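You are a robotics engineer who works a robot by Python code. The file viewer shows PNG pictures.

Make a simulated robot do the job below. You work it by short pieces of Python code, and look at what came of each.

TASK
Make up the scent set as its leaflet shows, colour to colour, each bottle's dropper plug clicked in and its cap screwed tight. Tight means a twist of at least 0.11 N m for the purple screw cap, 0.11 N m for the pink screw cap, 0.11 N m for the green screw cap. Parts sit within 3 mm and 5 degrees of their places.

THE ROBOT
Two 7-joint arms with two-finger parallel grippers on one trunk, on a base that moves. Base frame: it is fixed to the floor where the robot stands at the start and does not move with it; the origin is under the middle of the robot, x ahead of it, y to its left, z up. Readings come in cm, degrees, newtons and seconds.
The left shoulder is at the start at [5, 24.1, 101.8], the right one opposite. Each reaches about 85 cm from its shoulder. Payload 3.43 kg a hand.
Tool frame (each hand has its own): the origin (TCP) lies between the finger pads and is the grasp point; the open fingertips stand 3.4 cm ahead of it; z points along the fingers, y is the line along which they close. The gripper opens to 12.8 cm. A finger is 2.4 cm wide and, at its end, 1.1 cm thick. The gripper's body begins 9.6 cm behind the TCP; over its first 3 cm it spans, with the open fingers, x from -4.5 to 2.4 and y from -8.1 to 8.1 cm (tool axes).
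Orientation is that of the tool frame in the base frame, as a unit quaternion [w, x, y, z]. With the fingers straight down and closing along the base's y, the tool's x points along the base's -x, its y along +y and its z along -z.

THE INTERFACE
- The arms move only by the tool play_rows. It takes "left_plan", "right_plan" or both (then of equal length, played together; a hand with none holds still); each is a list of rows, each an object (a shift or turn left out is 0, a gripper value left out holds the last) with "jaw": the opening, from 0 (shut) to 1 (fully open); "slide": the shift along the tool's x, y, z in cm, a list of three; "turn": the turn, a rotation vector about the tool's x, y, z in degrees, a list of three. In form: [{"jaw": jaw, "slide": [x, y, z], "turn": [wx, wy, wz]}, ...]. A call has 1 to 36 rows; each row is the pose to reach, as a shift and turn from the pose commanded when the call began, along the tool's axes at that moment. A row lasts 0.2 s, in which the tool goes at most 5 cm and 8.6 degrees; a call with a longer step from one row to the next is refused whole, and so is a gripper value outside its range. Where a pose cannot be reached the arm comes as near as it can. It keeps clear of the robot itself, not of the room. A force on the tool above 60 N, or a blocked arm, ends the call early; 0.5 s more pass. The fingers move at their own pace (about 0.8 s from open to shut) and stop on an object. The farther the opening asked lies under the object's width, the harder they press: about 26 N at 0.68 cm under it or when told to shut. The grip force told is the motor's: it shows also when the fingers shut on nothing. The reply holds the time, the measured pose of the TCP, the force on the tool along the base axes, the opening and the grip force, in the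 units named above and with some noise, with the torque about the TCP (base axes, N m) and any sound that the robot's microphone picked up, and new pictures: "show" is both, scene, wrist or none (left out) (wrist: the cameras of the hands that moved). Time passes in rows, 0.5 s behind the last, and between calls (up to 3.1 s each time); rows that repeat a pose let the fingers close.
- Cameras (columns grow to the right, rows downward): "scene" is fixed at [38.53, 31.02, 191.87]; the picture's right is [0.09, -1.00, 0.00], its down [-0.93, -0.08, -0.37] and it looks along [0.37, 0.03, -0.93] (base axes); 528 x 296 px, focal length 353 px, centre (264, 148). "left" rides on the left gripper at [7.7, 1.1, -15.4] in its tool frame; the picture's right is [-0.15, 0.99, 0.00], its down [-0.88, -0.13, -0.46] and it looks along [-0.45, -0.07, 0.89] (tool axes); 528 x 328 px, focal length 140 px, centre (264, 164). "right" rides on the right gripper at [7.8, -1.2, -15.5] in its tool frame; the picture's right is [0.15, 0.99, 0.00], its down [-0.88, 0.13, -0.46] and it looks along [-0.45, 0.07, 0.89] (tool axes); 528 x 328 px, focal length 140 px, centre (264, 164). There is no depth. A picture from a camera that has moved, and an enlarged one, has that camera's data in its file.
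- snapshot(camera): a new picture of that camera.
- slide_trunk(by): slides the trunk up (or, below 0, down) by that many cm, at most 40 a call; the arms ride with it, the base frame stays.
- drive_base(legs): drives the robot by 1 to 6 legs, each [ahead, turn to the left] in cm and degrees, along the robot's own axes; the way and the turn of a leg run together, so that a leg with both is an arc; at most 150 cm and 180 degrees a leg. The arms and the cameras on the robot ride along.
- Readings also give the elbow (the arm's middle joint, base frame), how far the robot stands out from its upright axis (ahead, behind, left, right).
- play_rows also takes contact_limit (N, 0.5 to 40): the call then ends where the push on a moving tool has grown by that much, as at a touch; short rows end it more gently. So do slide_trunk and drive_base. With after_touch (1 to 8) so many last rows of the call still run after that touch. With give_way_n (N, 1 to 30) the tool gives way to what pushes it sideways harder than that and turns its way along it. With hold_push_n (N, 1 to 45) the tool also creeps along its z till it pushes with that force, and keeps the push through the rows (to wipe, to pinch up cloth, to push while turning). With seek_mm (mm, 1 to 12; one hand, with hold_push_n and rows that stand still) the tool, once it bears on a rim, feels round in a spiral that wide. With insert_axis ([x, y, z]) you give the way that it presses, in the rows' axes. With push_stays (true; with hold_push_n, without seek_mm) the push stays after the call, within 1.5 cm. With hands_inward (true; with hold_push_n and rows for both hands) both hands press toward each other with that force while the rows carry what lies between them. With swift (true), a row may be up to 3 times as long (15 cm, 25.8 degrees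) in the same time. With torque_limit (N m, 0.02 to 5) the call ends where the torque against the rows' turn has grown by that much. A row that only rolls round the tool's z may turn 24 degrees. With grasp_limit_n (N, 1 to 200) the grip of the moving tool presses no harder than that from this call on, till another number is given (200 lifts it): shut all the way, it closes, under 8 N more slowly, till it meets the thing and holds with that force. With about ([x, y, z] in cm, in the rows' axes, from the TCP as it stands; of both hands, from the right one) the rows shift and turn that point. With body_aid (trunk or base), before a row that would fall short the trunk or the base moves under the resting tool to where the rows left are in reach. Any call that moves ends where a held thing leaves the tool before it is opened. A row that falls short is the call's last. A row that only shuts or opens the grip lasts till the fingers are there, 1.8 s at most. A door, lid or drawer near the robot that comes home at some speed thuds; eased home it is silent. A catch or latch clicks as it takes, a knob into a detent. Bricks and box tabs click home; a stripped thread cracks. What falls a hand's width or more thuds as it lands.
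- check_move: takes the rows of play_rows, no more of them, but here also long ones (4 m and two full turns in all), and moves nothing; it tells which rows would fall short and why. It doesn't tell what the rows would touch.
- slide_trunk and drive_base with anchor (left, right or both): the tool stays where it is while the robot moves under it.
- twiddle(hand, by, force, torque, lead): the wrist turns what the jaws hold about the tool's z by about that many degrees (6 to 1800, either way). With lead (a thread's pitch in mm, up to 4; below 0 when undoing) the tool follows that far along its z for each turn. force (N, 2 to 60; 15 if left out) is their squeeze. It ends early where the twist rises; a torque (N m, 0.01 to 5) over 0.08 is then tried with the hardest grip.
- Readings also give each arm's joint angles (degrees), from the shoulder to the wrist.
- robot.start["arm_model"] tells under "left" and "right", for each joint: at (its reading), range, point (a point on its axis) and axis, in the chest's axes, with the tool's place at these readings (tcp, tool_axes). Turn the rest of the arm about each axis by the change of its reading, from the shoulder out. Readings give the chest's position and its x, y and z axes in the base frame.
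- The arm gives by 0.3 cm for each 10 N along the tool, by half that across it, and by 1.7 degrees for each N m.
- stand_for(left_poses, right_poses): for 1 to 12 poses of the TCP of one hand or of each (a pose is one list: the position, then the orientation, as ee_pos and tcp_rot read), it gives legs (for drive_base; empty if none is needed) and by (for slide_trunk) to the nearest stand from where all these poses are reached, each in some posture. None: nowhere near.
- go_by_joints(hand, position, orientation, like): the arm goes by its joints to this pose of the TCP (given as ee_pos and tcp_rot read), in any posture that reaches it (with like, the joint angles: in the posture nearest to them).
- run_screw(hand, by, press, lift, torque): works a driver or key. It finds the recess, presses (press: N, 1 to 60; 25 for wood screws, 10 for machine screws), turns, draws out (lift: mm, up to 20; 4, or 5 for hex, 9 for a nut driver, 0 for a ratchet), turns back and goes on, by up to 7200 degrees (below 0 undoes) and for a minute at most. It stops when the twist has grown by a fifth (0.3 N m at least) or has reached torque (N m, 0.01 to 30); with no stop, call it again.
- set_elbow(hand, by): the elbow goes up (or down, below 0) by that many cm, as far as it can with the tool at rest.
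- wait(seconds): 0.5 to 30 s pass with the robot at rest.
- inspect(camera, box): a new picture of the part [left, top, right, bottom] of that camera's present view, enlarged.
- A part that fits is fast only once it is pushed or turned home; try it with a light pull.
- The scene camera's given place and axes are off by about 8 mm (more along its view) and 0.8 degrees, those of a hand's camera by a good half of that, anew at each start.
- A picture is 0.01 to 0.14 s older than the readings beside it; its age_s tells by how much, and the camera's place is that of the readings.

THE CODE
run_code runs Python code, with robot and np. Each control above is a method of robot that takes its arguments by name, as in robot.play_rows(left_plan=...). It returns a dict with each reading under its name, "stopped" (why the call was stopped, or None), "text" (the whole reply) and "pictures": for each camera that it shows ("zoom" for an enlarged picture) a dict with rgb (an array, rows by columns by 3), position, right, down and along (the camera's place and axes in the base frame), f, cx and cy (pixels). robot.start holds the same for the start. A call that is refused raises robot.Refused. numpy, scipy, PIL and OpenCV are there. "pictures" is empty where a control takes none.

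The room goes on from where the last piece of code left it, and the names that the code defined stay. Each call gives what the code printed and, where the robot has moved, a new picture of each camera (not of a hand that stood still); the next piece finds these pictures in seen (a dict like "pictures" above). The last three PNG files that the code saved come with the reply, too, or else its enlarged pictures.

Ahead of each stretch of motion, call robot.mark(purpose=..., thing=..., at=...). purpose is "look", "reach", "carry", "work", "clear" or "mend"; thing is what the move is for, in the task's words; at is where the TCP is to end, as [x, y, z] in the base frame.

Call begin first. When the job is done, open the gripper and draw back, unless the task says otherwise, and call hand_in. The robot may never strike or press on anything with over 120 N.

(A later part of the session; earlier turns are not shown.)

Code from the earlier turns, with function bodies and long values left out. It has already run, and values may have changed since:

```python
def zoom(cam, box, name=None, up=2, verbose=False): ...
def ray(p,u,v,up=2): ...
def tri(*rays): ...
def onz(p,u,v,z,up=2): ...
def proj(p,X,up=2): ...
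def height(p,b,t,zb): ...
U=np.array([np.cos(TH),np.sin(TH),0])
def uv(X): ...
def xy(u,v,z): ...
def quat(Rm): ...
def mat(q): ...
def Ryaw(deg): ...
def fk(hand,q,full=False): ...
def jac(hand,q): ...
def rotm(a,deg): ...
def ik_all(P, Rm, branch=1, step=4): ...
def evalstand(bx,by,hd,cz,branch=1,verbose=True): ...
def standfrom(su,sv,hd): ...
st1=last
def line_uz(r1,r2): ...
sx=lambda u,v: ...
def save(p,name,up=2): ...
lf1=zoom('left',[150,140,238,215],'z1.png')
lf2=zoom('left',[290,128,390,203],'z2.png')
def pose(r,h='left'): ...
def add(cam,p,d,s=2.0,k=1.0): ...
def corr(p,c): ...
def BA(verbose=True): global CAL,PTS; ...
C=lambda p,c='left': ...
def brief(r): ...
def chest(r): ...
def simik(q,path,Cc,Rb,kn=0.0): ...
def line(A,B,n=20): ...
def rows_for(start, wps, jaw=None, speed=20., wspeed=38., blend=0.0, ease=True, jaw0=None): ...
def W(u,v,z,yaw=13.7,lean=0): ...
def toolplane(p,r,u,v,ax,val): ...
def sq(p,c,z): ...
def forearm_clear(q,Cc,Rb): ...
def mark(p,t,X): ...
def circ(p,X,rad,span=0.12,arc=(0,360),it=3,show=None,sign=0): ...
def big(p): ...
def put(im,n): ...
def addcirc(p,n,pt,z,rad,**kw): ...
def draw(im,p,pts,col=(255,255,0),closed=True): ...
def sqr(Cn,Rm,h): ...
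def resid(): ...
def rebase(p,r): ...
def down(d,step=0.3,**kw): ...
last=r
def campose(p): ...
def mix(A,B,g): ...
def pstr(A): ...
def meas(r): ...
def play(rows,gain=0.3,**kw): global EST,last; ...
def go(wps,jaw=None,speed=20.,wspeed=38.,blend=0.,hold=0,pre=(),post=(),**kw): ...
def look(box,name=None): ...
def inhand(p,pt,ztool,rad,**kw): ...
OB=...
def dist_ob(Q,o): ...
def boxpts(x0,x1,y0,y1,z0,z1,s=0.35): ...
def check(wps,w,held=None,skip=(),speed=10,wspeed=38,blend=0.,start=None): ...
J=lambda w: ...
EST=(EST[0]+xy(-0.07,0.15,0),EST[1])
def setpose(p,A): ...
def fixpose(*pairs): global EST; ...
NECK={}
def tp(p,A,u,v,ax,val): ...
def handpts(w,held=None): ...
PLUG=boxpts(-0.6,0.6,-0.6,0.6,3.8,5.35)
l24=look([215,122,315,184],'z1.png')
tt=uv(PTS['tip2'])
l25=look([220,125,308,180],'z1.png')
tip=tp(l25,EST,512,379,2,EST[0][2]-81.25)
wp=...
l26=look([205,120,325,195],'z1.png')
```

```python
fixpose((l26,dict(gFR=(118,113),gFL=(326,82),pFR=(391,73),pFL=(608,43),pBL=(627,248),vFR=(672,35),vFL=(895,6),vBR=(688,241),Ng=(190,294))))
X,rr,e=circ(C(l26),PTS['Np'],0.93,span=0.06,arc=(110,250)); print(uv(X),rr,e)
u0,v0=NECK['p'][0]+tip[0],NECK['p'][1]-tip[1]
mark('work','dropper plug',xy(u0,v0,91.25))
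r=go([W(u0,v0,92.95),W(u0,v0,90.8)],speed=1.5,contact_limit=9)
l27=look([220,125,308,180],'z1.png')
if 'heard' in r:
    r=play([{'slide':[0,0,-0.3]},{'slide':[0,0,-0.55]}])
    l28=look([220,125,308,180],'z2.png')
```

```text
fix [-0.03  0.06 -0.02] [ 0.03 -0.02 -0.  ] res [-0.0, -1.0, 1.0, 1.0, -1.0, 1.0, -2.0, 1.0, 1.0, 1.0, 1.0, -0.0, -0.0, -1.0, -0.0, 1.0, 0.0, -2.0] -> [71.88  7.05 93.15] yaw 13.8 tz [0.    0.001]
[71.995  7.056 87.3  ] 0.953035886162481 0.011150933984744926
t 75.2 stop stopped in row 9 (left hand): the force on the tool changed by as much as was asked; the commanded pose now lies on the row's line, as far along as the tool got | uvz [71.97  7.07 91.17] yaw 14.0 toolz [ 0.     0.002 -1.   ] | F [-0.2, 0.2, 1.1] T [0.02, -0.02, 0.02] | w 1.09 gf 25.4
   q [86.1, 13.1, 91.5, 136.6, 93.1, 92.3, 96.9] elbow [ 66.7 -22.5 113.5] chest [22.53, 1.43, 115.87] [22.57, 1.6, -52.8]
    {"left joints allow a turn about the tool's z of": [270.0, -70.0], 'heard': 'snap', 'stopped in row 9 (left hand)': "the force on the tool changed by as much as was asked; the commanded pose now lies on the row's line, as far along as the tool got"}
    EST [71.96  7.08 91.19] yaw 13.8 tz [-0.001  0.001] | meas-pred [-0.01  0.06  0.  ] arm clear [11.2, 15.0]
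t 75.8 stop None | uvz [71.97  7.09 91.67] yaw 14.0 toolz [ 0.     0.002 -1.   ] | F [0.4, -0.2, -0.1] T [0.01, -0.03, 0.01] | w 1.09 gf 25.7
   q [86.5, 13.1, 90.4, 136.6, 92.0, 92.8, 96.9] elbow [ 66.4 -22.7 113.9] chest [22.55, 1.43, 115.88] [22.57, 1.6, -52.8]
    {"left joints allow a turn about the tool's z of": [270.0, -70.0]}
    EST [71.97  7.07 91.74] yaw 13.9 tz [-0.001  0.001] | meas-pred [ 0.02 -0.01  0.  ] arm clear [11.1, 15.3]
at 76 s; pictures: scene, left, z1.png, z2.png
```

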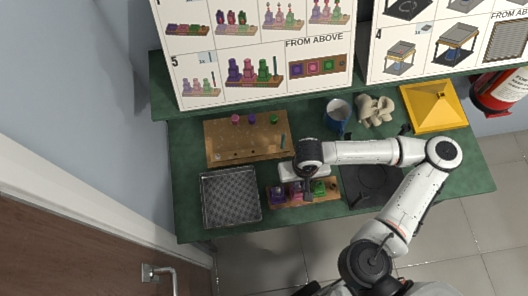

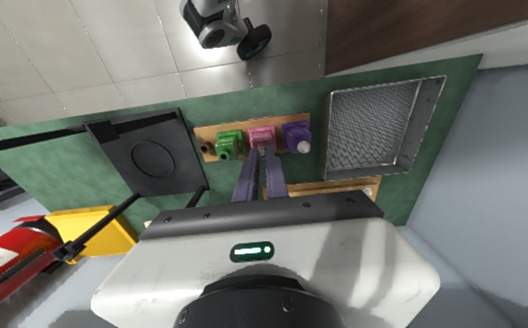

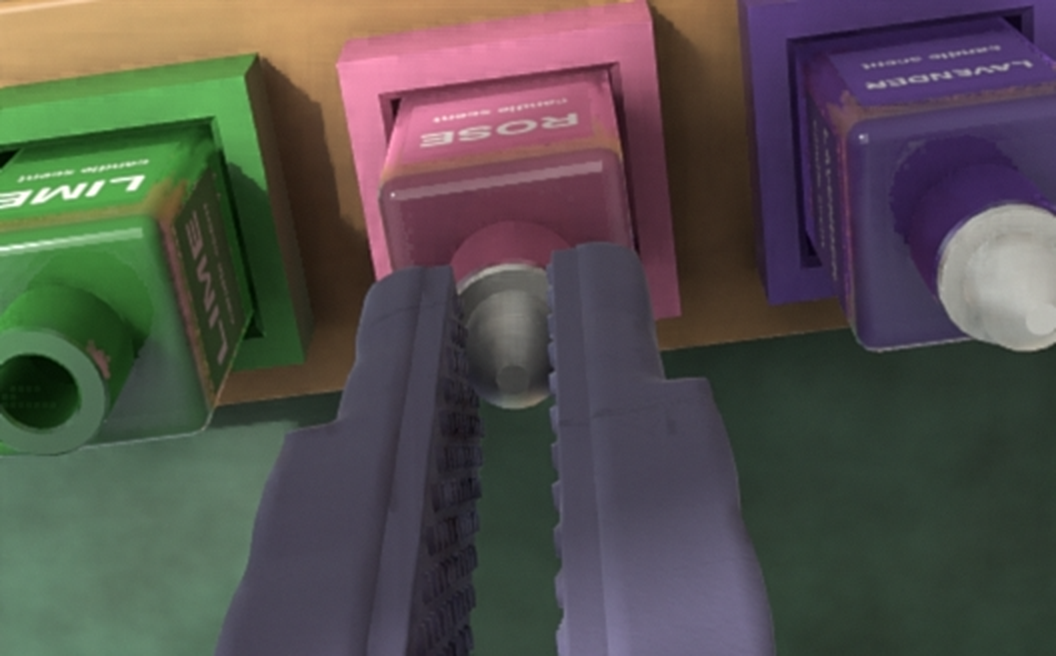

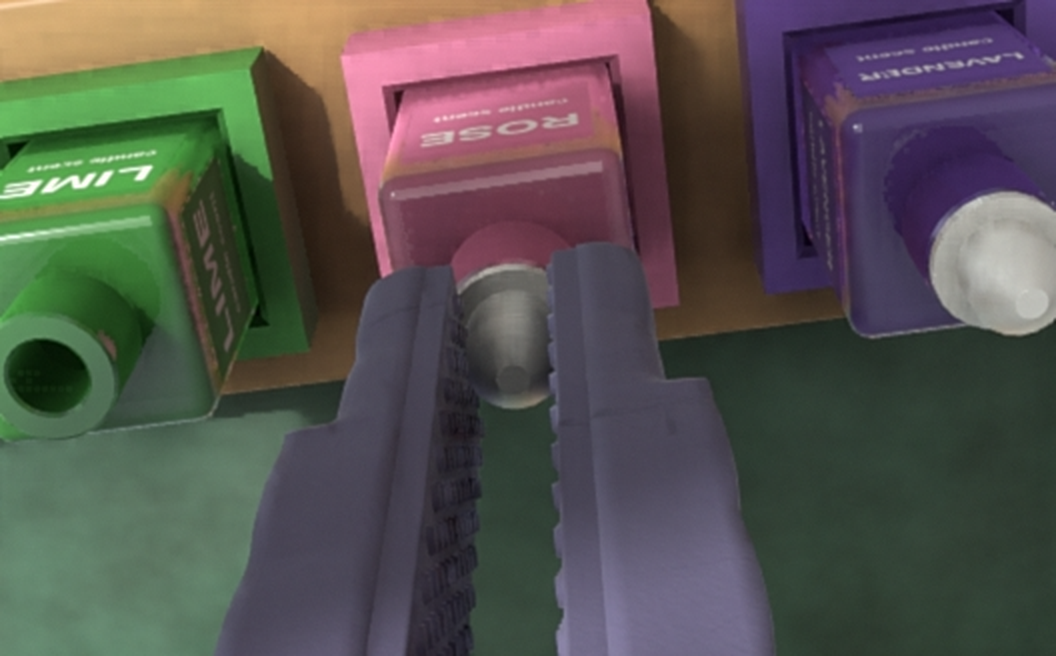

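```python
r=play([{'slide':[0,0,0.3]},{'slide':[0,0,0.52]},{'slide':[0,0,0.52],**J(2.6)}])
mark('reach','dropper plug',xy(88.85,30.84,83.65))
OB['pneck']=(72.0,7.06,0,0.65,None,89.0)
wp=[W(72.6,7.06,91.8),W(76,8,91.5),W(80.3,12,85.5),W(86,15.9,85.3),W(86.3,30.9,85.0),W(88.8,30.9,84.1)]
check(wp,2.6,blend=0.9,speed=14)
r=go(wp,speed=14,blend=0.9)
l29=look([215,122,315,184],'z1.png')
```

```text
t 76.9 stop None | uvz [72.02  7.01 91.22] yaw 14.0 toolz [ 0.     0.002 -1.   ] | F [0.9, -0.4, -0.9] T [0.02, -0.01, 0.01] | w 2.61 gf 0.2
   q [86.1, 13.1, 91.6, 136.6, 93.1, 92.3, 97.0] elbow [ 66.7 -22.4 113.7] chest [22.54, 1.43, 115.88] [22.57, 1.6, -52.8]
    {"left joints allow a turn about the tool's z of": [270.0, -70.0]}
    EST [71.98  7.02 91.24] yaw 13.9 tz [-0.001  0.001] | meas-pred [ 0.01 -0.09  0.04] arm clear [11.2, 15.0]
15 rows {'pbot': 1.98, 'pneck': 0.47, 'rack': 0.75, 'tray': 1.08, 'pl1': 0.32, 'shelf': 1.64} forearm [ 1.7 13. ] q [ 72.  66. 112.  69.  95.  83. 109.] elbow [ 77.    3.5 111.8]
t 80.4 stop None | uvz [88.95 30.75 84.04] yaw 13.4 toolz [-0.002  0.    -1.   ] | F [0.7, -0.1, 0.4] T [0.01, -0.03, -0.02] | w 2.61 gf 0.1
   q [73.7, 66.3, 111.3, 69.0, 93.7, 81.9, 109.4] elbow [ 77.2   3.1 112.3] chest [22.64, 1.44, 115.84] [22.57, 1.6, -52.8]
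    {"left joints allow a turn about the tool's z of": [280.0, -60.0]}
    EST [88.88 30.79 84.11] yaw 13.6 tz [-0.001 -0.   ] | meas-pred [ 0.15 -0.2   0.02] arm clear [2.0, 17.6]
at 80 s; pictures: scene, left, z1.png
```

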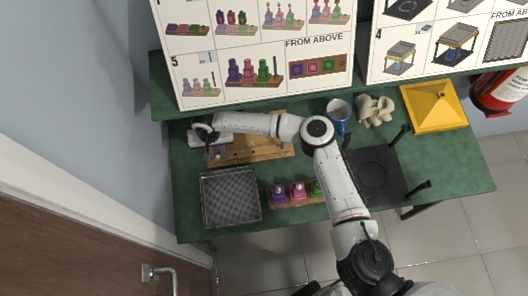

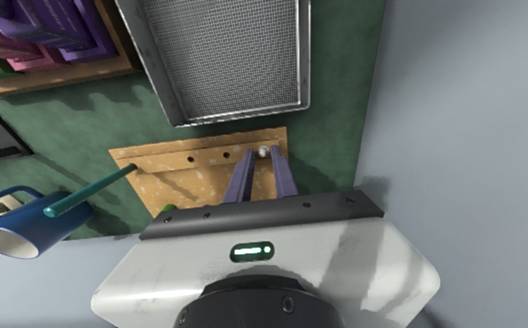

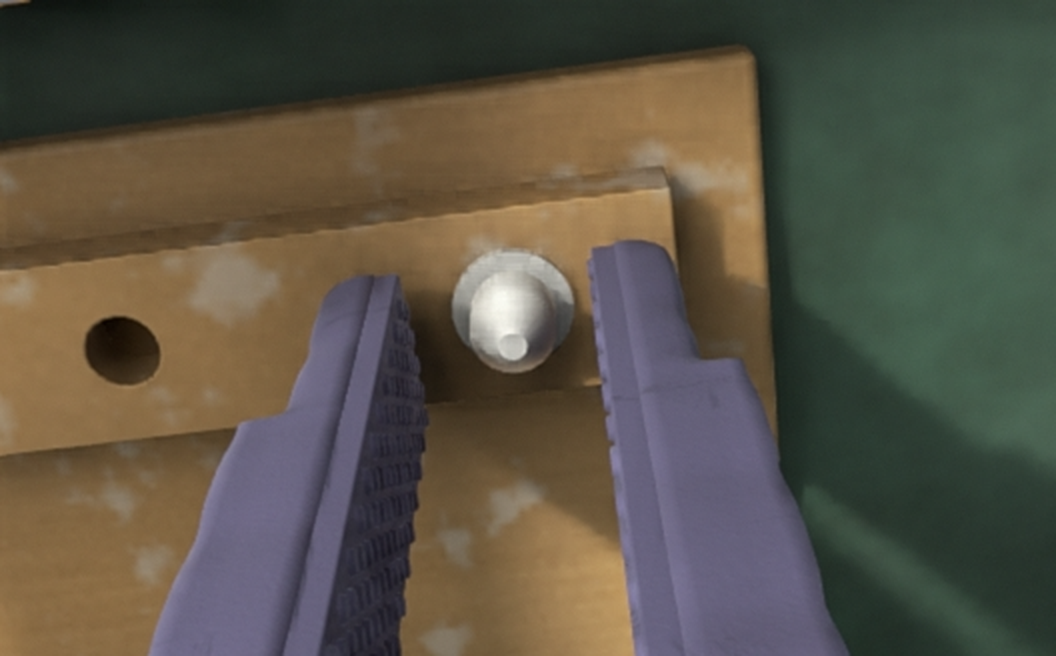

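```python
fixpose((l29,dict(tip1=(513,347),hole2=(122,350),rFL=(670,188))))
tt=uv(PTS['tip1'])
r=go([W(tt[0]-0.05,tt[1],83.64)],speed=4,post=[{'jaw':0.0}])
l30=look([220,125,308,180],'z2.png')
if 1.0<r['left_grip_width']<1.25:
    del OB['pl1']; u1,v1=uv(EST[0])[:2]
    wp=[W(u1,v1,85.3),W(86.2,28,85.2),W(85.6,15.8,85.3),W(80.3,7,85.4),W(75,0.75,93.4),W(NECK['g'][0]+0.02,NECK['g'][1],93.1)]
    check(wp,1.1,PLUG,blend=0.5,speed=14)
    mark('carry','dropper plug',xy(*NECK['g'][:2],91.3))
    r=go(wp,speed=14,blend=0.5)
    l31=look([205,120,325,195],'z1.png')
```

```text
fix [ 0.11 -0.07 -0.02] [ 0.02  0.   -0.02] res [-1.0, 1.0, 1.0, -1.0, -0.0, 0.0] -> [88.99 30.72 84.09] yaw 13.5 tz [-0.001  0.   ]
t 81.7 stop None | uvz [88.62 30.87 83.71] yaw 13.6 toolz [ 0.  0. -1.] | F [0.6, 0.1, -0.1] T [0.05, -0.02, 0.0] | w 1.1 gf 25.5
   q [71.0, 66.0, 113.5, 69.2, 95.1, 81.7, 109.0] elbow [ 77.2   3.6 111.8] chest [22.65, 1.39, 116.0] [22.57, 1.6, -52.8]
    {"left joints allow a turn about the tool's z of": [280.0, -60.0]}
    EST [88.74 30.84 83.64] yaw 13.6 tz [ 0. -0.] | meas-pred [-0.17  0.01  0.01] arm clear [2.5, 17.3]
17 rows {'gbot': 1.94, 'gneck': 0.45, 'rack': -1.02, 'tray': 0.78, 'shelf': 1.74} forearm [ 1.5 12.8] q [ 89.  -1.  88. 138.  89.  92. 109.] elbow [ 60.1 -26.9 115.7]
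t 85.5 stop None | uvz [71.78  0.88 93.22] yaw 13.3 toolz [ 0.002 -0.    -1.   ] | F [0.2, -1.0, 0.0] T [0.0, 0.01, 0.0] | w 1.1 gf 25.8
   q [90.5, -1.3, 87.7, 138.4, 88.0, 91.2, 109.0] elbow [ 59.9 -26.7 116.1] chest [22.6, 1.42, 115.8] [22.57, 1.6, -52.8]
    {"left joints allow a turn about the tool's z of": [280.0, -60.0]}
    EST [71.89  0.79 93.18] yaw 13.5 tz [ 0.001 -0.001] | meas-pred [-0.14  0.08  0.14] arm clear [11.3, 17.2]
at 86 s; pictures: scene, left, z2.png, z1.png
```

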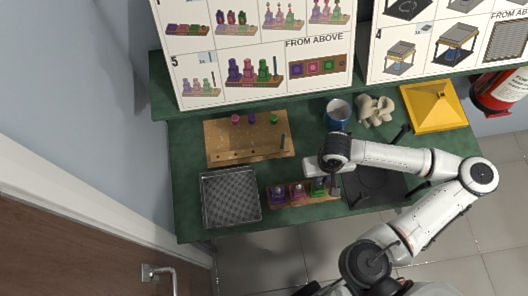

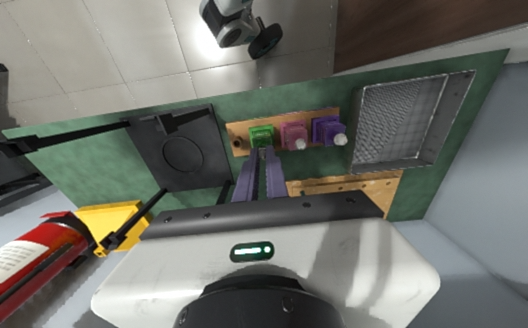

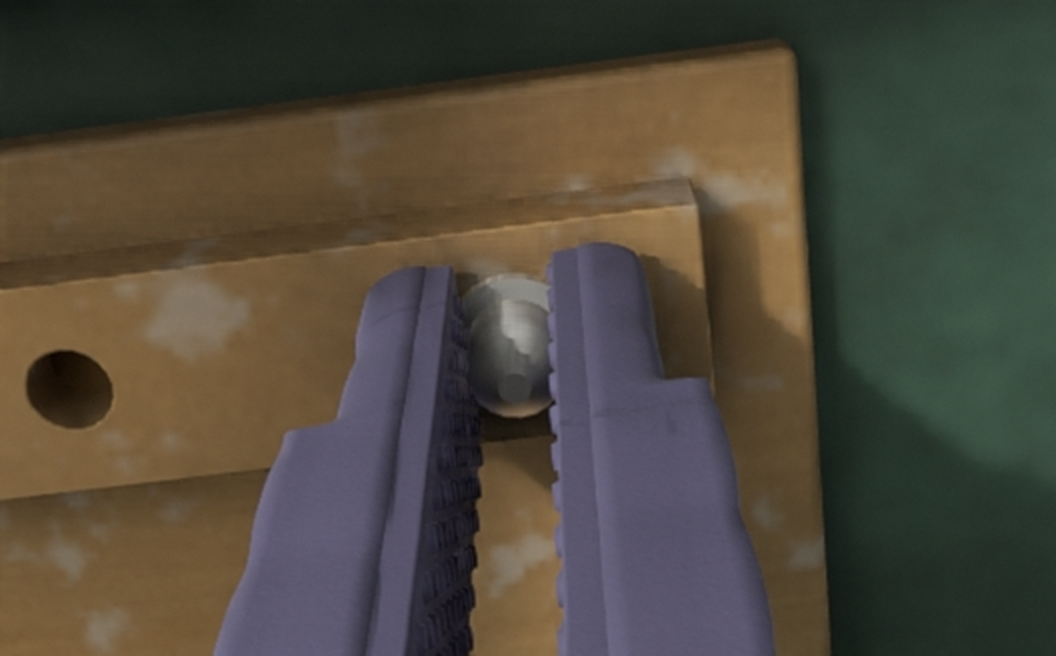

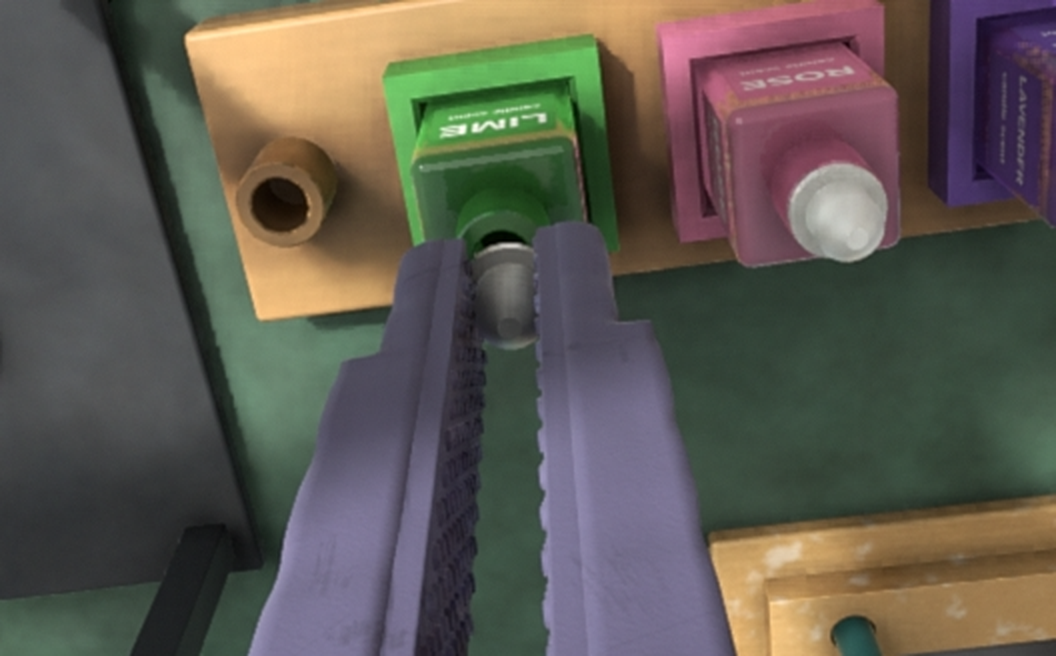

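```python
tip=tp(l30,l30['tcp'],514,387,2,83.65-81.25); print(tip)
fixpose((l31,dict(gFR=(382,78),gFL=(598,47),pFR=(661,37),pFL=(884,8),pBR=(679,243),tube=(279,204),sFR=(186,37),sBR=(258,321))))
X,rr,e=circ(C(l31),PTS['Ng'],0.93,span=0.06,arc=(110,250)); print(uv(X),rr,e)
u0,v0=NECK['g'][0]+tip[0],NECK['g'][1]-tip[1]-0.02
mark('work','dropper plug',xy(u0,v0,91.25))
r=go([W(u0,v0,92.95),W(u0,v0,90.8)],speed=1.5,contact_limit=9)
l32=look([220,125,308,180],'z1.png')
if 'heard' in r:
    r=play([{'slide':[0,0,-0.3]},{'slide':[0,0,-0.55]}])
    l33=look([220,125,308,180],'z2.png')
```

```text
[-0.113 -0.01   2.4  ]
fix [-0.08  0.1   0.03] [0.01 0.03 0.04] res [1.0, 0.0, -1.0, 0.0, 1.0, 1.0, -0.0, -2.0, 1.0, 1.0, -0.0, -0.0, -1.0, -0.0, -0.0, -0.0] -> [71.81  0.89 93.21] yaw 13.6 tz [ 0. -0.]
[71.862  0.731 87.3  ] 0.8080082678531794 0.008813388366293216
t 88.0 stop stopped in row 10 (left hand): the force on the tool changed by as much as was asked; the commanded pose now lies on the row's line, as far along as the tool got | uvz [71.93  0.7  91.24] yaw 13.9 toolz [-0.002 -0.002 -1.   ] | F [-0.9, -0.6, 1.2] T [0.01, 0.1, -0.01] | w 1.1 gf 26.9
   q [88.8, -1.4, 91.8, 137.9, 92.0, 89.8, 110.2] elbow [ 59.6 -26.7 115.2] chest [22.58, 1.41, 115.79] [22.57, 1.6, -52.8]
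    {"left joints allow a turn about the tool's z of": [280.0, -60.0], 'heard': 'snap', 'stopped in row 10 (left hand)': "the force on the tool changed by as much as was asked; the commanded pose now lies on the row's line, as far along as the tool got"}
    EST [71.91  0.72 91.29] yaw 13.8 tz [-0.001 -0.001] | meas-pred [ 0.13 -0.03  0.  ] arm clear [11.1, 16.2]
t 88.9 stop None | uvz [72.02  0.75 91.75] yaw 13.9 toolz [-0.002 -0.004 -1.   ] | F [-0.1, -0.2, -1.9] T [-0.03, 0.15, 0.0] | w 1.1 gf 26.0
   q [89.2, -1.2, 90.9, 137.8, 91.1, 90.1, 110.2] elbow [ 60.1 -26.7 115.2] chest [22.61, 1.41, 115.8] [22.57, 1.6, -52.8]
    {"left joints allow a turn about the tool's z of": [280.0, -60.0]}
    EST [72.    0.73 91.79] yaw 13.8 tz [-0.002 -0.002] | meas-pred [ 0.17  0.01 -0.11] arm clear [11.0, 16.4]
at 89 s; pictures: scene, left, z1.png, z2.png
```

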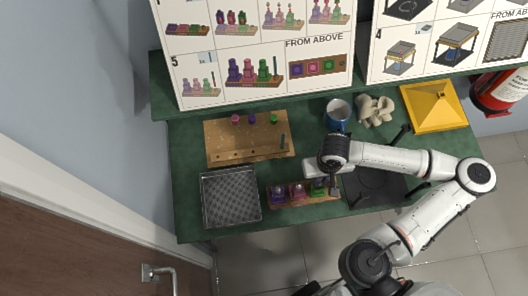

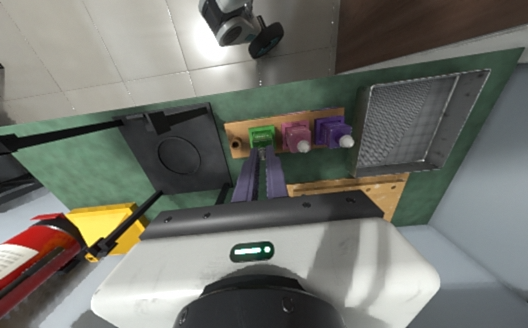

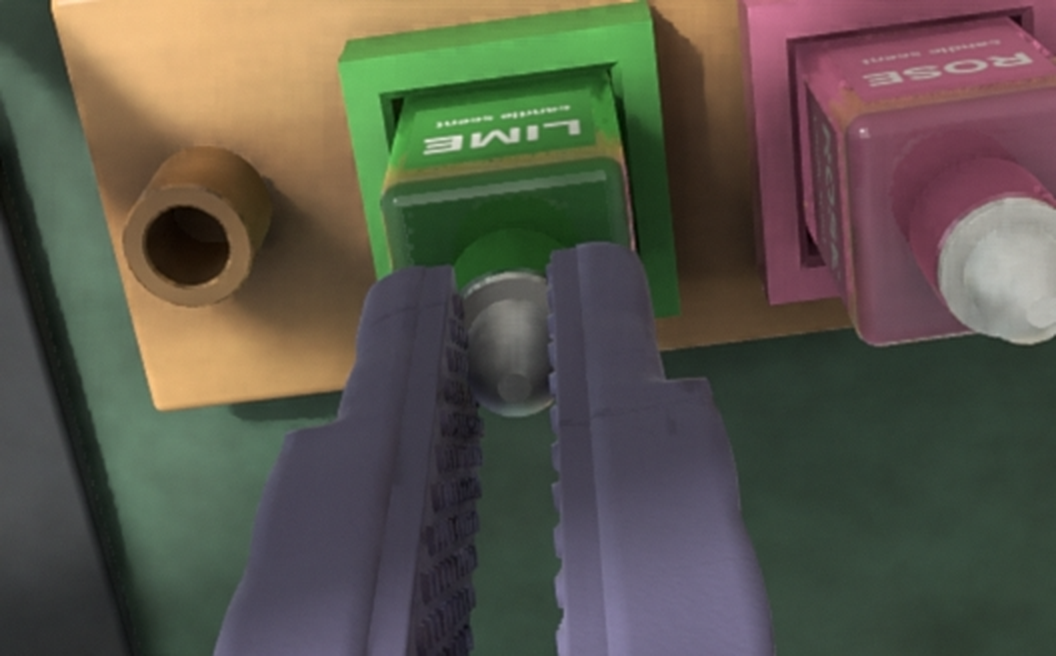

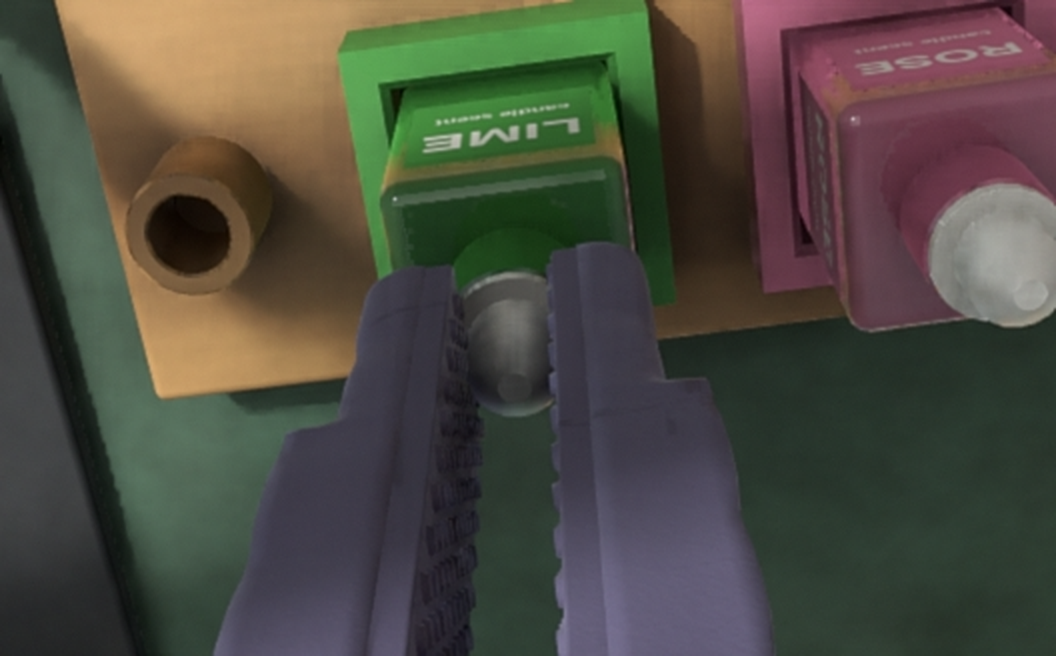

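```python
r=play([{'slide':[0,0,0.3]},{'slide':[0,0,0.52]},{'slide':[0,0,0.52],**J(4.2)}])
OB['gneck']=(72.0,0.68,0,0.65,None,89.0)
wp=[W(72.6,0.72,91.7),W(76,2,91.3),W(80.3,9,85.0),W(85,13.7,84.6),W(91.5,13.7,84.4),W(96,9.9,83.8),W(99.35,9.9,83.1)]
check(wp,4.2,blend=0.9,speed=14)
Cc,Rb=chest(last)
for sw in (70,80):
    s=[s for s in ik_all(Rb.T@(EST[0]-Cc),Rb.T@EST[1],1,step=10) if s[0]==sw][0]; q=s[2]; A=EST; print(sw,uv(Cc+Rb@s[3]),q)
    for t in [(85,13.7,84.6,14),(99.4,9.9,84.9,14),(72,0.7,93,14),(100.7,17.4,84.9,14),(72,13,93,14),(101.3,23.1,84.9,14)]:
        B=W(*t); o=simik(q,line(A,B),Cc,Rb); q=o[-1][0]; A=B; print(t,q.round(),o[-1][1].round(),forearm_clear(q,Cc,Rb))
```

```text
t 90.0 stop None | uvz [72.09  0.82 91.23] yaw 14.0 toolz [-0.002 -0.004 -1.   ] | F [0.8, 0.6, 0.3] T [0.02, 0.0, 0.01] | w 4.22 gf 0.0
   q [88.7, -1.0, 91.9, 137.7, 92.2, 89.8, 110.0] elbow [ 59.8 -26.8 114.9] chest [22.6, 1.41, 115.8] [22.57, 1.6, -52.8]
    {"left joints allow a turn about the tool's z of": [280.0, -60.0]}
    EST [72.08  0.76 91.26] yaw 13.9 tz [-0.002 -0.002] | meas-pred [ 0.14  0.07 -0.01] arm clear [11.0, 16.1]
15 rows {'gbot': 1.9, 'gneck': 1.05, 'pbot': 1.9, 'rod': 0.46, 'rack': 1.04, 'gcap': 0.74} forearm [ 1.9 11.6] q [ 77.  45. 102.  62.  97.  83. 139.] elbow [ 75.6  -8.1 110.7]
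70 [ 59.85  -25.096 105.819] [ 70.823  -0.202  83.778 137.71   98.769 108.288 111.609]
(85, 13.7, 84.6, 14) [ 64.  31.  99. 102. 111.  99. 113.] [ 72. -13. 104.] (np.float64(2.6), np.float64(7.4))
(99.4, 9.9, 84.9, 14) [ 67.  43.  94.  62. 110.  93. 141.] [ 75.  -8. 108.] (np.float64(2.1), np.float64(9.6))
(72, 0.7, 93, 14) [ 71.   1.  80. 138.  96. 111. 111.] [ 60. -25. 106.] (np.float64(11.1), np.float64(7.8))
(100.7, 17.4, 84.9, 14) [ 64.  57.  99.  49. 110.  91. 140.] [ 77.  -1. 109.] (np.float64(2.1), np.float64(13.0))
(72, 13, 93, 14) [ 65.  28.  89. 132.  98. 114.  89.] [ 71. -15. 105.] (np.float64(11.1), np.float64(8.1))
(101.3, 23.1, 84.9, 14) [ 57.  69. 108.  33. 107.  88. 142.] [ 77.   6. 110.] (np.float64(1.4), np.float64(18.2))
80 [ 60.008 -26.347 110.48 ] [ 79.986  -0.877  87.815 137.71   95.216  98.908 110.426]
(85, 13.7, 84.6, 14) [ 72.  32. 101. 102. 105.  92. 111.] [ 73. -14. 108.] (np.float64(2.6), np.float64(10.9))
(99.4, 9.9, 84.9, 14) [ 73.  44.  97.  62. 103.  89. 140.] [ 75.  -8. 110.] (np.float64(1.9), np.float64(11.0))
(72, 0.7, 93, 14) [ 80.  -1.  84. 138.  92. 102. 110.] [ 60. -26. 111.] (np.float64(11.1), np.float64(12.0))
(100.7, 17.4, 84.9, 14) [ 70.  57. 101.  49. 102.  87. 139.] [ 77.  -1. 110.] (np.float64(1.4), np.float64(14.0))
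(72, 13, 93, 14) [ 76.  27.  89. 132.  94. 104.  87.] [ 71. -16. 109.] (np.float64(11.1), np.float64(12.5))
(101.3, 23.1, 84.9, 14) [ 64.  70. 110.  33.  98.  85. 142.] [ 77.   6. 111.] (np.float64(0.8), np.float64(18.7))
at 90 s; pictures: scene, left
```

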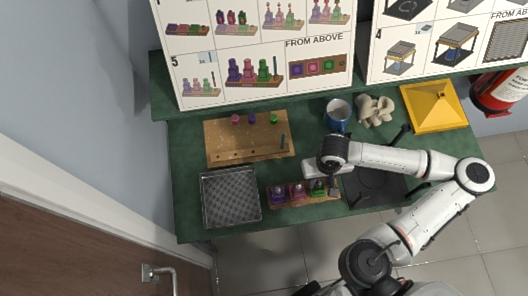

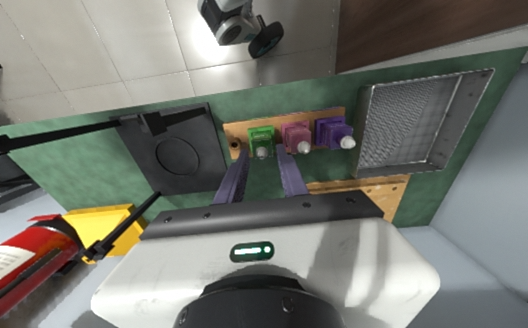

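```python
l34=look([215,110,365,190],'z2.png')
mark('reach','green screw cap',xy(99.35,9.9,83.1))
r=go([W(72.6,0.72,91.6),W(76,2,91.6),W(80,9,91.6)],speed=14,blend=0.9)
def sync(r):
    global last,EST
    last=r; brief(r); EST=meas(r); print('    EST',pstr(EST))
sync(robot.slide_trunk(by=-6.7))
wp=[W(84,13.9,84.6),W(92,13.9,84.4),W(96,9.9,83.8),W(99.3,9.9,83.15)]
check(wp,4.2,blend=0.9,speed=13)
r=go(wp,speed=13,blend=0.9)
l35=look([215,122,315,184],'z1.png')
```

```text
t 91.6 stop None | uvz [79.95  9.17 91.61] yaw 13.6 toolz [ 0.003 -0.004 -1.   ] | F [-0.4, -0.2, 0.4] T [0.02, -0.02, 0.0] | w 4.22 gf 0.1
   q [89.0, 22.0, 91.0, 119.0, 91.4, 90.0, 105.2] elbow [ 70.  -19.3 115.3] chest [22.6, 1.42, 115.8] [22.57, 1.6, -52.8]
    {"left joints allow a turn about the tool's z of": [280.0, -60.0]}
    EST [80.02  9.07 91.6 ] yaw 13.6 tz [ 0.002 -0.003] | meas-pred [ 0.03  0.12 -0.01] arm clear [3.3, 17.5]
t 93.0 stop None | uvz [79.95  9.14 84.95] yaw 13.4 toolz [ 0.008 -0.003 -1.   ] | F [0.2, 0.1, 0.3] T [0.03, -0.02, 0.0] | w 4.22 gf 0.1
   q [88.5, 21.8, 91.2, 119.2, 91.9, 90.1, 105.3] elbow [ 69.7 -19.2 108.5] chest [22.59, 1.39, 109.17] [22.57, 1.6, -52.8]
    EST [79.94  9.11 84.9 ] yaw 13.4 tz [ 0.007 -0.003]
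10 rows {'rod': 0.68, 'rack': 1.05, 'gcap': 0.74} forearm [2.5 9.1] q [ 87.  44.  93.  65.  92.  88. 138.] elbow [ 75.8  -8.8 107.8]
t 95.5 stop None | uvz [99.34  9.77 83.12] yaw 13.9 toolz [-0.004 -0.002 -1.   ] | F [0.3, 0.2, 0.3] T [0.01, 0.0, 0.04] | w 4.22 gf 0.0
   q [87.3, 44.4, 94.1, 63.9, 90.6, 87.4, 138.4] elbow [ 76.   -8.6 108.2] chest [22.6, 1.38, 109.16] [22.57, 1.6, -52.8]
    {"left joints allow a turn about the tool's z of": [310.0, -30.0]}
    EST [99.32  9.82 83.1 ] yaw 13.8 tz [-0.003 -0.   ] | meas-pred [ 0.04 -0.14 -0.09] arm clear [3.6, 9.3]
at 95 s; pictures: scene, right, left, z2.png, z1.png
```

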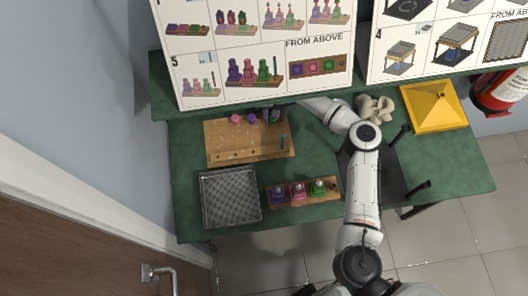

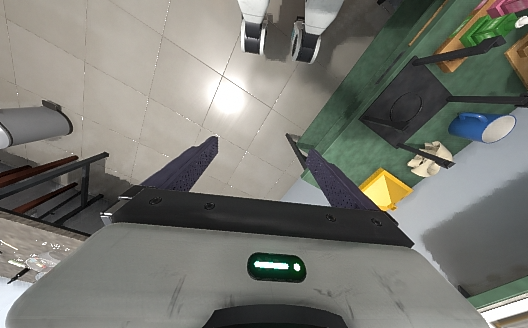

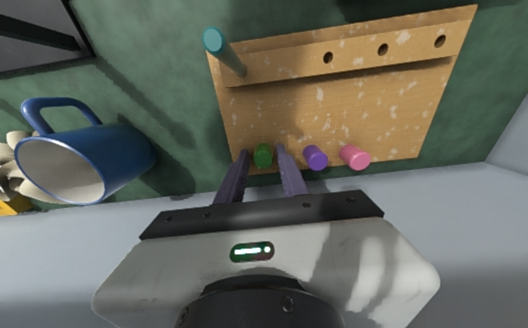

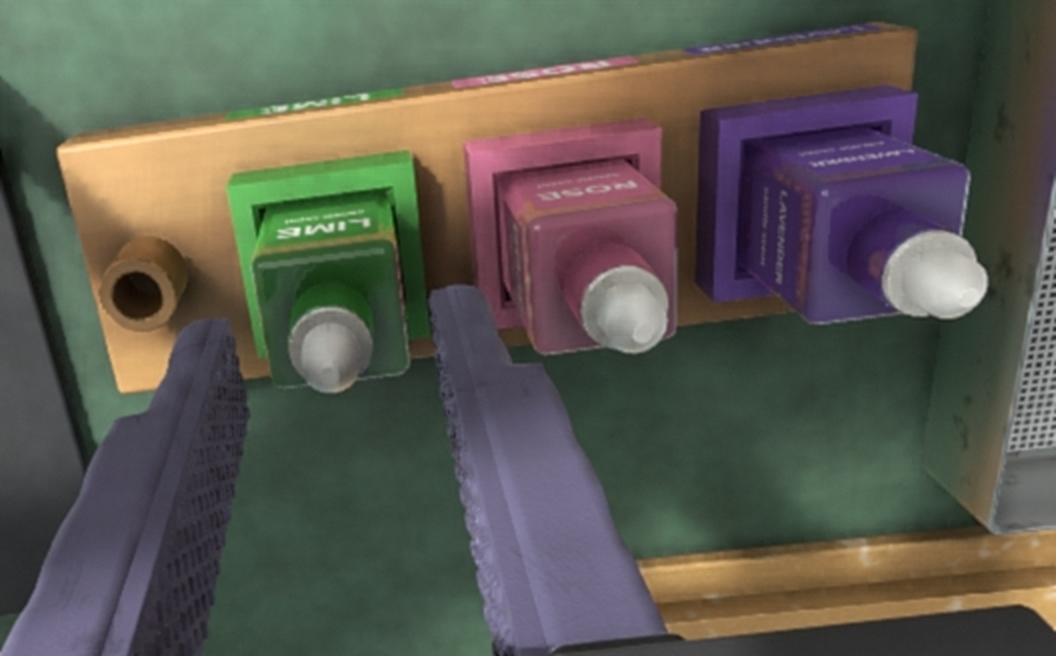

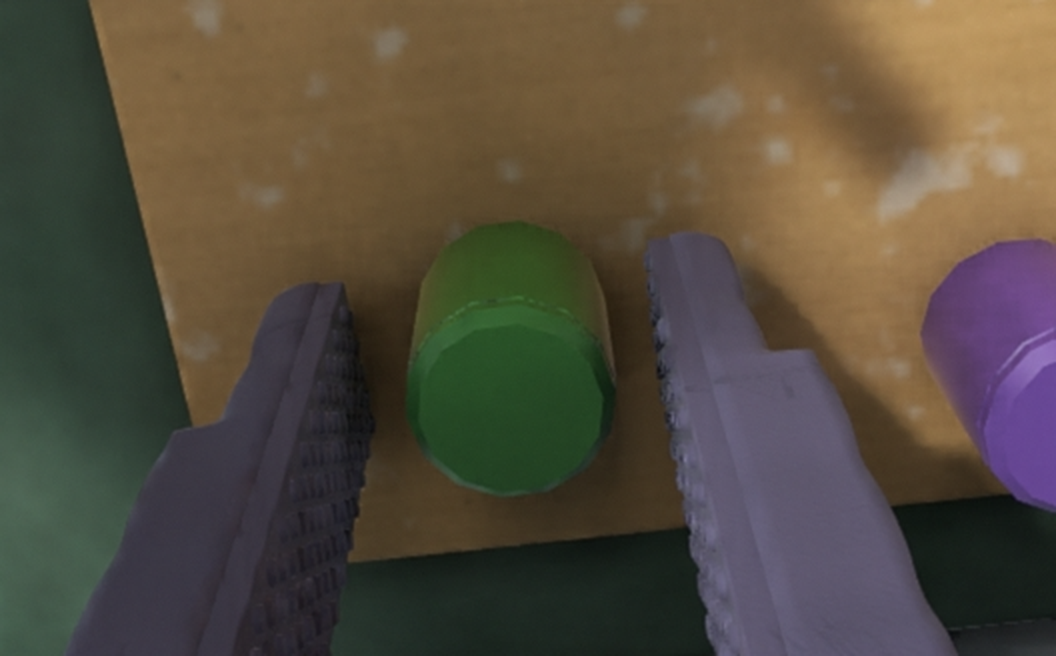

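```python
l35b=look([285,20,455,180],'z2.png')
for p,w,pts in [(lf1,-6.475,[(752,110),(790,224),(372,602),(597,580)]),(lf2,6.475,[(224,113),(226,237),(607,545),(441,560)])]:
    print([tp(p,pose(st1),*pt,1,w).round(2) for pt in pts])
im=big(l35); c=C(l35)
Xb,rb,e=circ(c,EST[0]*[1,1,0]+[0,0,78.33]+0.1*U,1.33,span=0.2,arc=(110,250),show=im); print('bottom',uv(Xb),rb,e)
for z in (81.7,81.9):
    Xt,rt,e=circ(c,onz(c,511,410,z),1.15,span=0.06,arc=(70,290),show=im); print('top',uv(Xt),rt,e)
Xs,rs,e=circ(c,onz(c,511,400,81.65),1.35,span=0.06,arc=(40,320),show=im); print('shoulder',uv(Xs),rs,e)
print('front bottom',uv(onz(c,505,222,78.33)))
put(im,'z1.png'); print(pstr(EST))
```

```text
[array([ 1.11, -6.48,  3.5 ]), array([-1.22, -6.48,  3.64]), array([ 1.23, -6.48, -8.16]), array([-1.28, -6.48, -5.31])]
[array([1.06, 6.48, 3.75]), array([-1.2 ,  6.48,  3.67]), array([ 1.22,  6.48, -8.17]), array([-1.17,  6.48, -5.37])]
bottom [99.437  9.891 78.33 ] 1.4157840786491298 0.006902712786700516
top [99.503  9.886 81.7  ] 1.2135472254017323 0.008443674871384178
top [99.408  9.901 81.9  ] 1.1996187471363893 0.00876817178632306
shoulder [99.424  9.899 81.65 ] 1.3890130418470856 0.012781850504109345
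front bottom [98.021  9.989 78.33 ]
[99.32  9.82 83.1 ] yaw 13.8 tz [-0.003 -0.   ]
at 95 s; pictures: z2.png, z1.png
```

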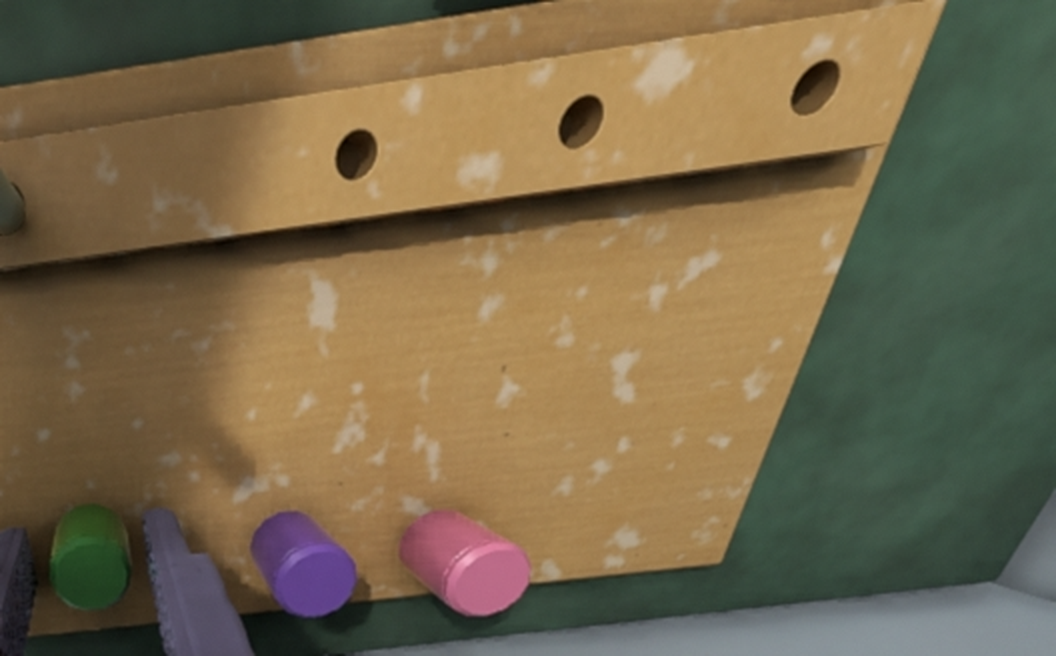

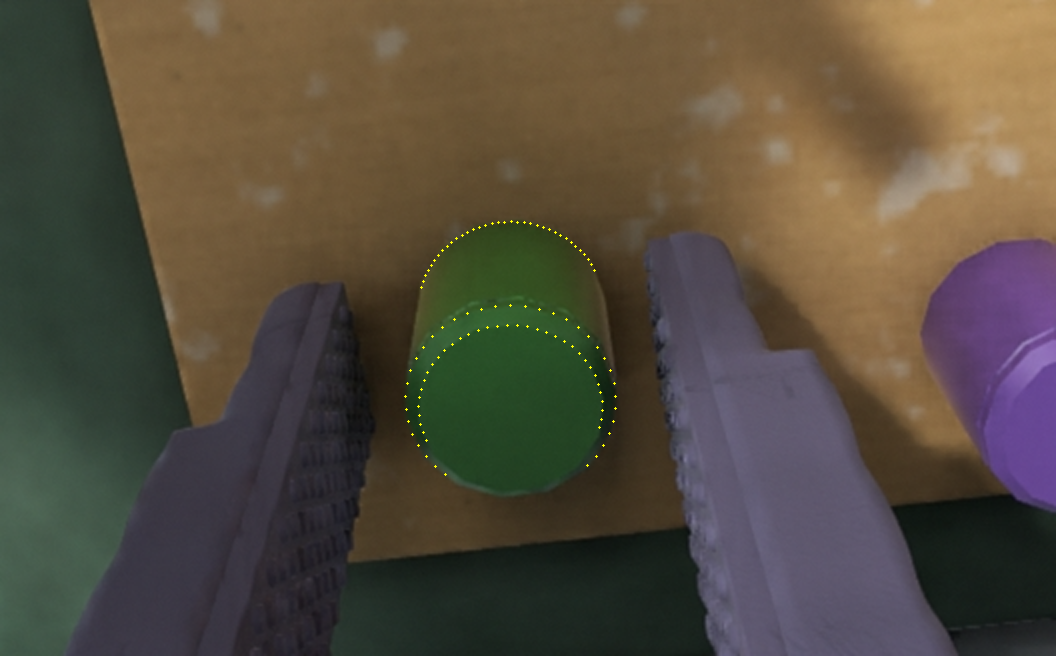

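```python
PTS['hole1']=np.r_[PTS['tip1'][:2],79.55]
E0=EST
fixpose((l35b,dict(hole3=(356,154),hole2=(581,122),hole1=(815,87),bBL=(721,563))))
print('vcap',uv(onz(C(l35b),315,578,81.87)),'pcap',uv(onz(C(l35b),486,580,81.87)),'gcap',uv(onz(C(l35b),91,574,81.87)))
r=play([{'slide':[-0.02,0.07,0],'jaw':0.0}]*2)
l36=look([215,122,315,184],'z2.png')
ZC=EST[0][2]-81.87
tc=inhand(l36,(507,410),ZC+0.22,1.39,span=0.08,arc=(-50,50)); tc=inhand(l36,(507,410),ZC,1.2,span=0.07,arc=(70,290))
CAP=np.r_[[[1.4*np.cos(a),1.4*np.sin(a),z] for a in np.linspace(0,6.28,20) for z in (1.3,3,4.77)]]
del OB['gcap']; u1,v1=uv(EST[0])[:2]
wp=[W(u1,v1,84.9),W(93,13.6,84.9),W(84.5,13.6,84.9),W(80.3,7,85.0,20),W(75.8,1.2,94.4,48),W(71.93,0.66,94.25,62)]
check(wp,2.8,CAP,blend=0.7,speed=13)
```

```text
fix [ 0.1   0.02 -0.04] [-0.01 -0.04  0.08] res [0.0, 2.0, 0.0, -1.0, -1.0, 0.0, 1.0, -1.0] -> [99.42  9.84 83.06] yaw 13.9 tz [-0.003 -0.   ]
vcap [100.546  17.387  81.87 ] pcap [101.399  23.088  81.87 ] gcap [99.38   9.944 81.87 ]
t 96.4 stop None | uvz [99.39  9.86 83.06] yaw 13.9 toolz [-0.004  0.002 -1.   ] | F [0.2, -0.5, 0.0] T [0.02, 0.01, 0.01] | w 2.65 gf 26.0
   q [87.2, 44.3, 94.0, 64.0, 90.6, 87.3, 138.3] elbow [ 75.9  -8.7 108.3] chest [22.6, 1.38, 109.16] [22.57, 1.6, -52.8]
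    {"left joints allow a turn about the tool's z of": [310.0, -30.0]}
    EST [99.42  9.88 83.06] yaw 13.9 tz [-0.003  0.001] | meas-pred [-0.03 -0.05 -0.  ] arm clear [3.6, 9.2]
in hand [0.035 0.053 1.406] 1.419 0.007 world [99.381  9.938 81.65 ]
in hand [-0.044 -0.01   1.186] 1.198 0.006 world [99.461  9.874 81.87 ]
18 rows {'gneck': 0.51, 'rod': 1.1, 'rack': 0.53} forearm [ 2.1 10. ] q [ 93.   0.  71. 135.  74. 101. 157.] elbow [ 60.6 -26.5 111.5]
at 96 s; pictures: scene, left, z2.png
```

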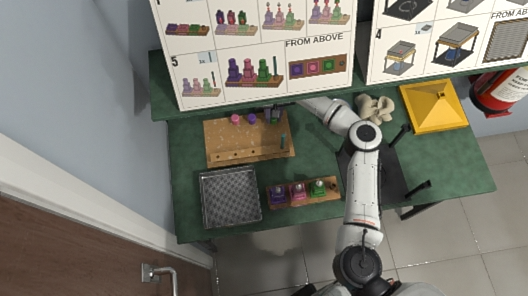

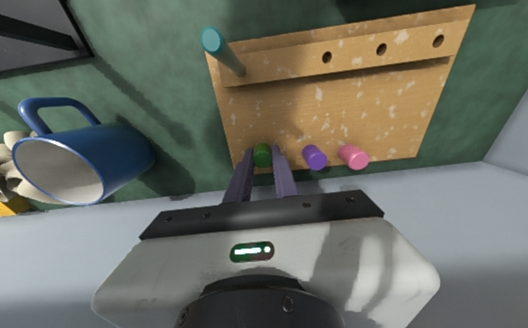

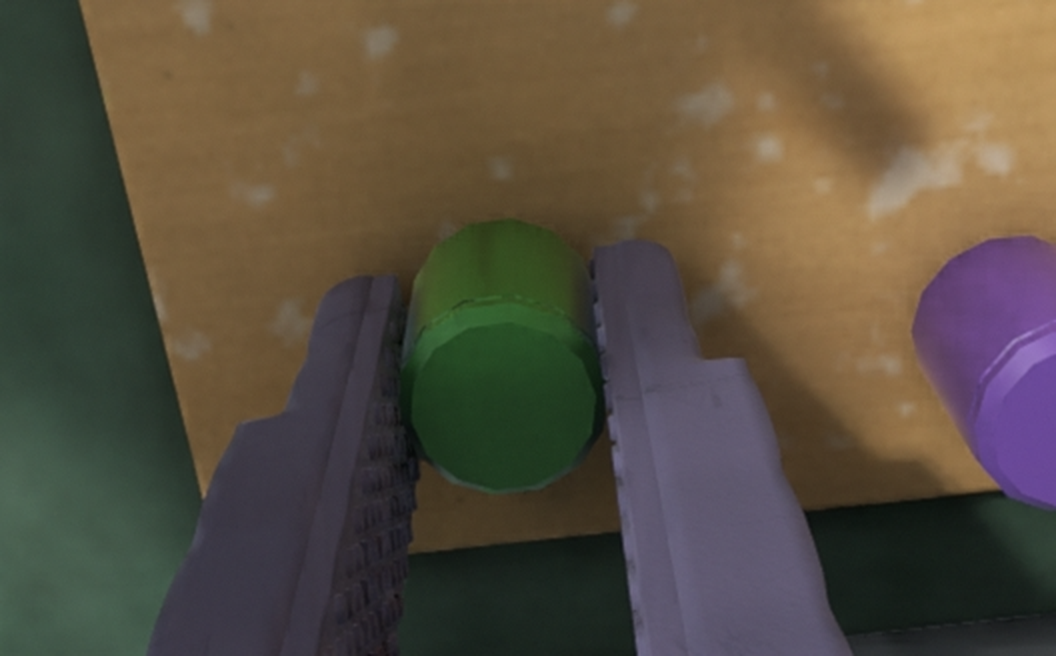

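```python
E0=EST
fixpose((l34,dict(gFR=(227,186),gFL=(415,163),pFR=(466,154),pFL=(662,129),vFR=(716,123),vFL=(918,95),vBR=(714,302),tube=(137,294),sFR=(57,150),sBR=(120,393))))
for k,pt in dict(g=(330,350),p=(624,309),v=(929,273)).items():
    X,rr,e=circ(C(l34),onz(C(l34),*pt,87.47),0.9,span=0.1,arc=(110,300)); print(k,uv(X),rr,e,NECK[k])
EST=E0
mark('carry','green screw cap',xy(71.95,0.7,91.0))
r=go(wp,speed=13,blend=0.7)
l37=look([205,100,325,190],'z1.png'); s37=zoom('scene',[260,165,348,214],'z2.png')
```

```text
fix [-0.01  0.11 -0.04] [0.01 0.01 0.1 ] res [1.0, 1.0, -2.0, -1.0, 3.0, 0.0, -1.0, -0.0, 4.0, -2.0, -0.0, -0.0, -2.0, 1.0, -0.0, 1.0, 1.0, 0.0, 0.0, -0.0] -> [72.07  0.88 91.22] yaw 14.0 tz [-0.002 -0.002]
g [71.964  0.736 87.47 ] 0.9227599269324209 0.003805734728651866 [71.95   0.747 87.3  ]
p [71.875  7.07  87.47 ] 0.8956211106667744 0.006671062730556676 [71.932  7.031 87.3  ]
v [71.964 13.394 87.47 ] 0.9055524371531763 0.00617722867671967 [71.913 13.366 87.3  ]
t 100.4 stop None | uvz [71.88  0.8  94.29] yaw 62.0 toolz [-0.004  0.005 -1.   ] | F [0.5, 0.8, -0.1] T [0.01, 0.02, 0.03] | w 2.65 gf 26.2
   q [95.1, -0.6, 71.4, 135.1, 72.8, 99.2, 157.9] elbow [ 60.2 -26.4 112.4] chest [22.63, 1.39, 109.18] [22.57, 1.6, -52.8]
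    {"left joints allow a turn about the tool's z of": [360.0, -10.0]}
    EST [71.92  0.71 94.28] yaw 61.9 tz [-0.002  0.002] | meas-pred [-0.02  0.09  0.06] arm clear [11.2, 13.7]
at 100 s; pictures: scene, left, z1.png, z2.png
```

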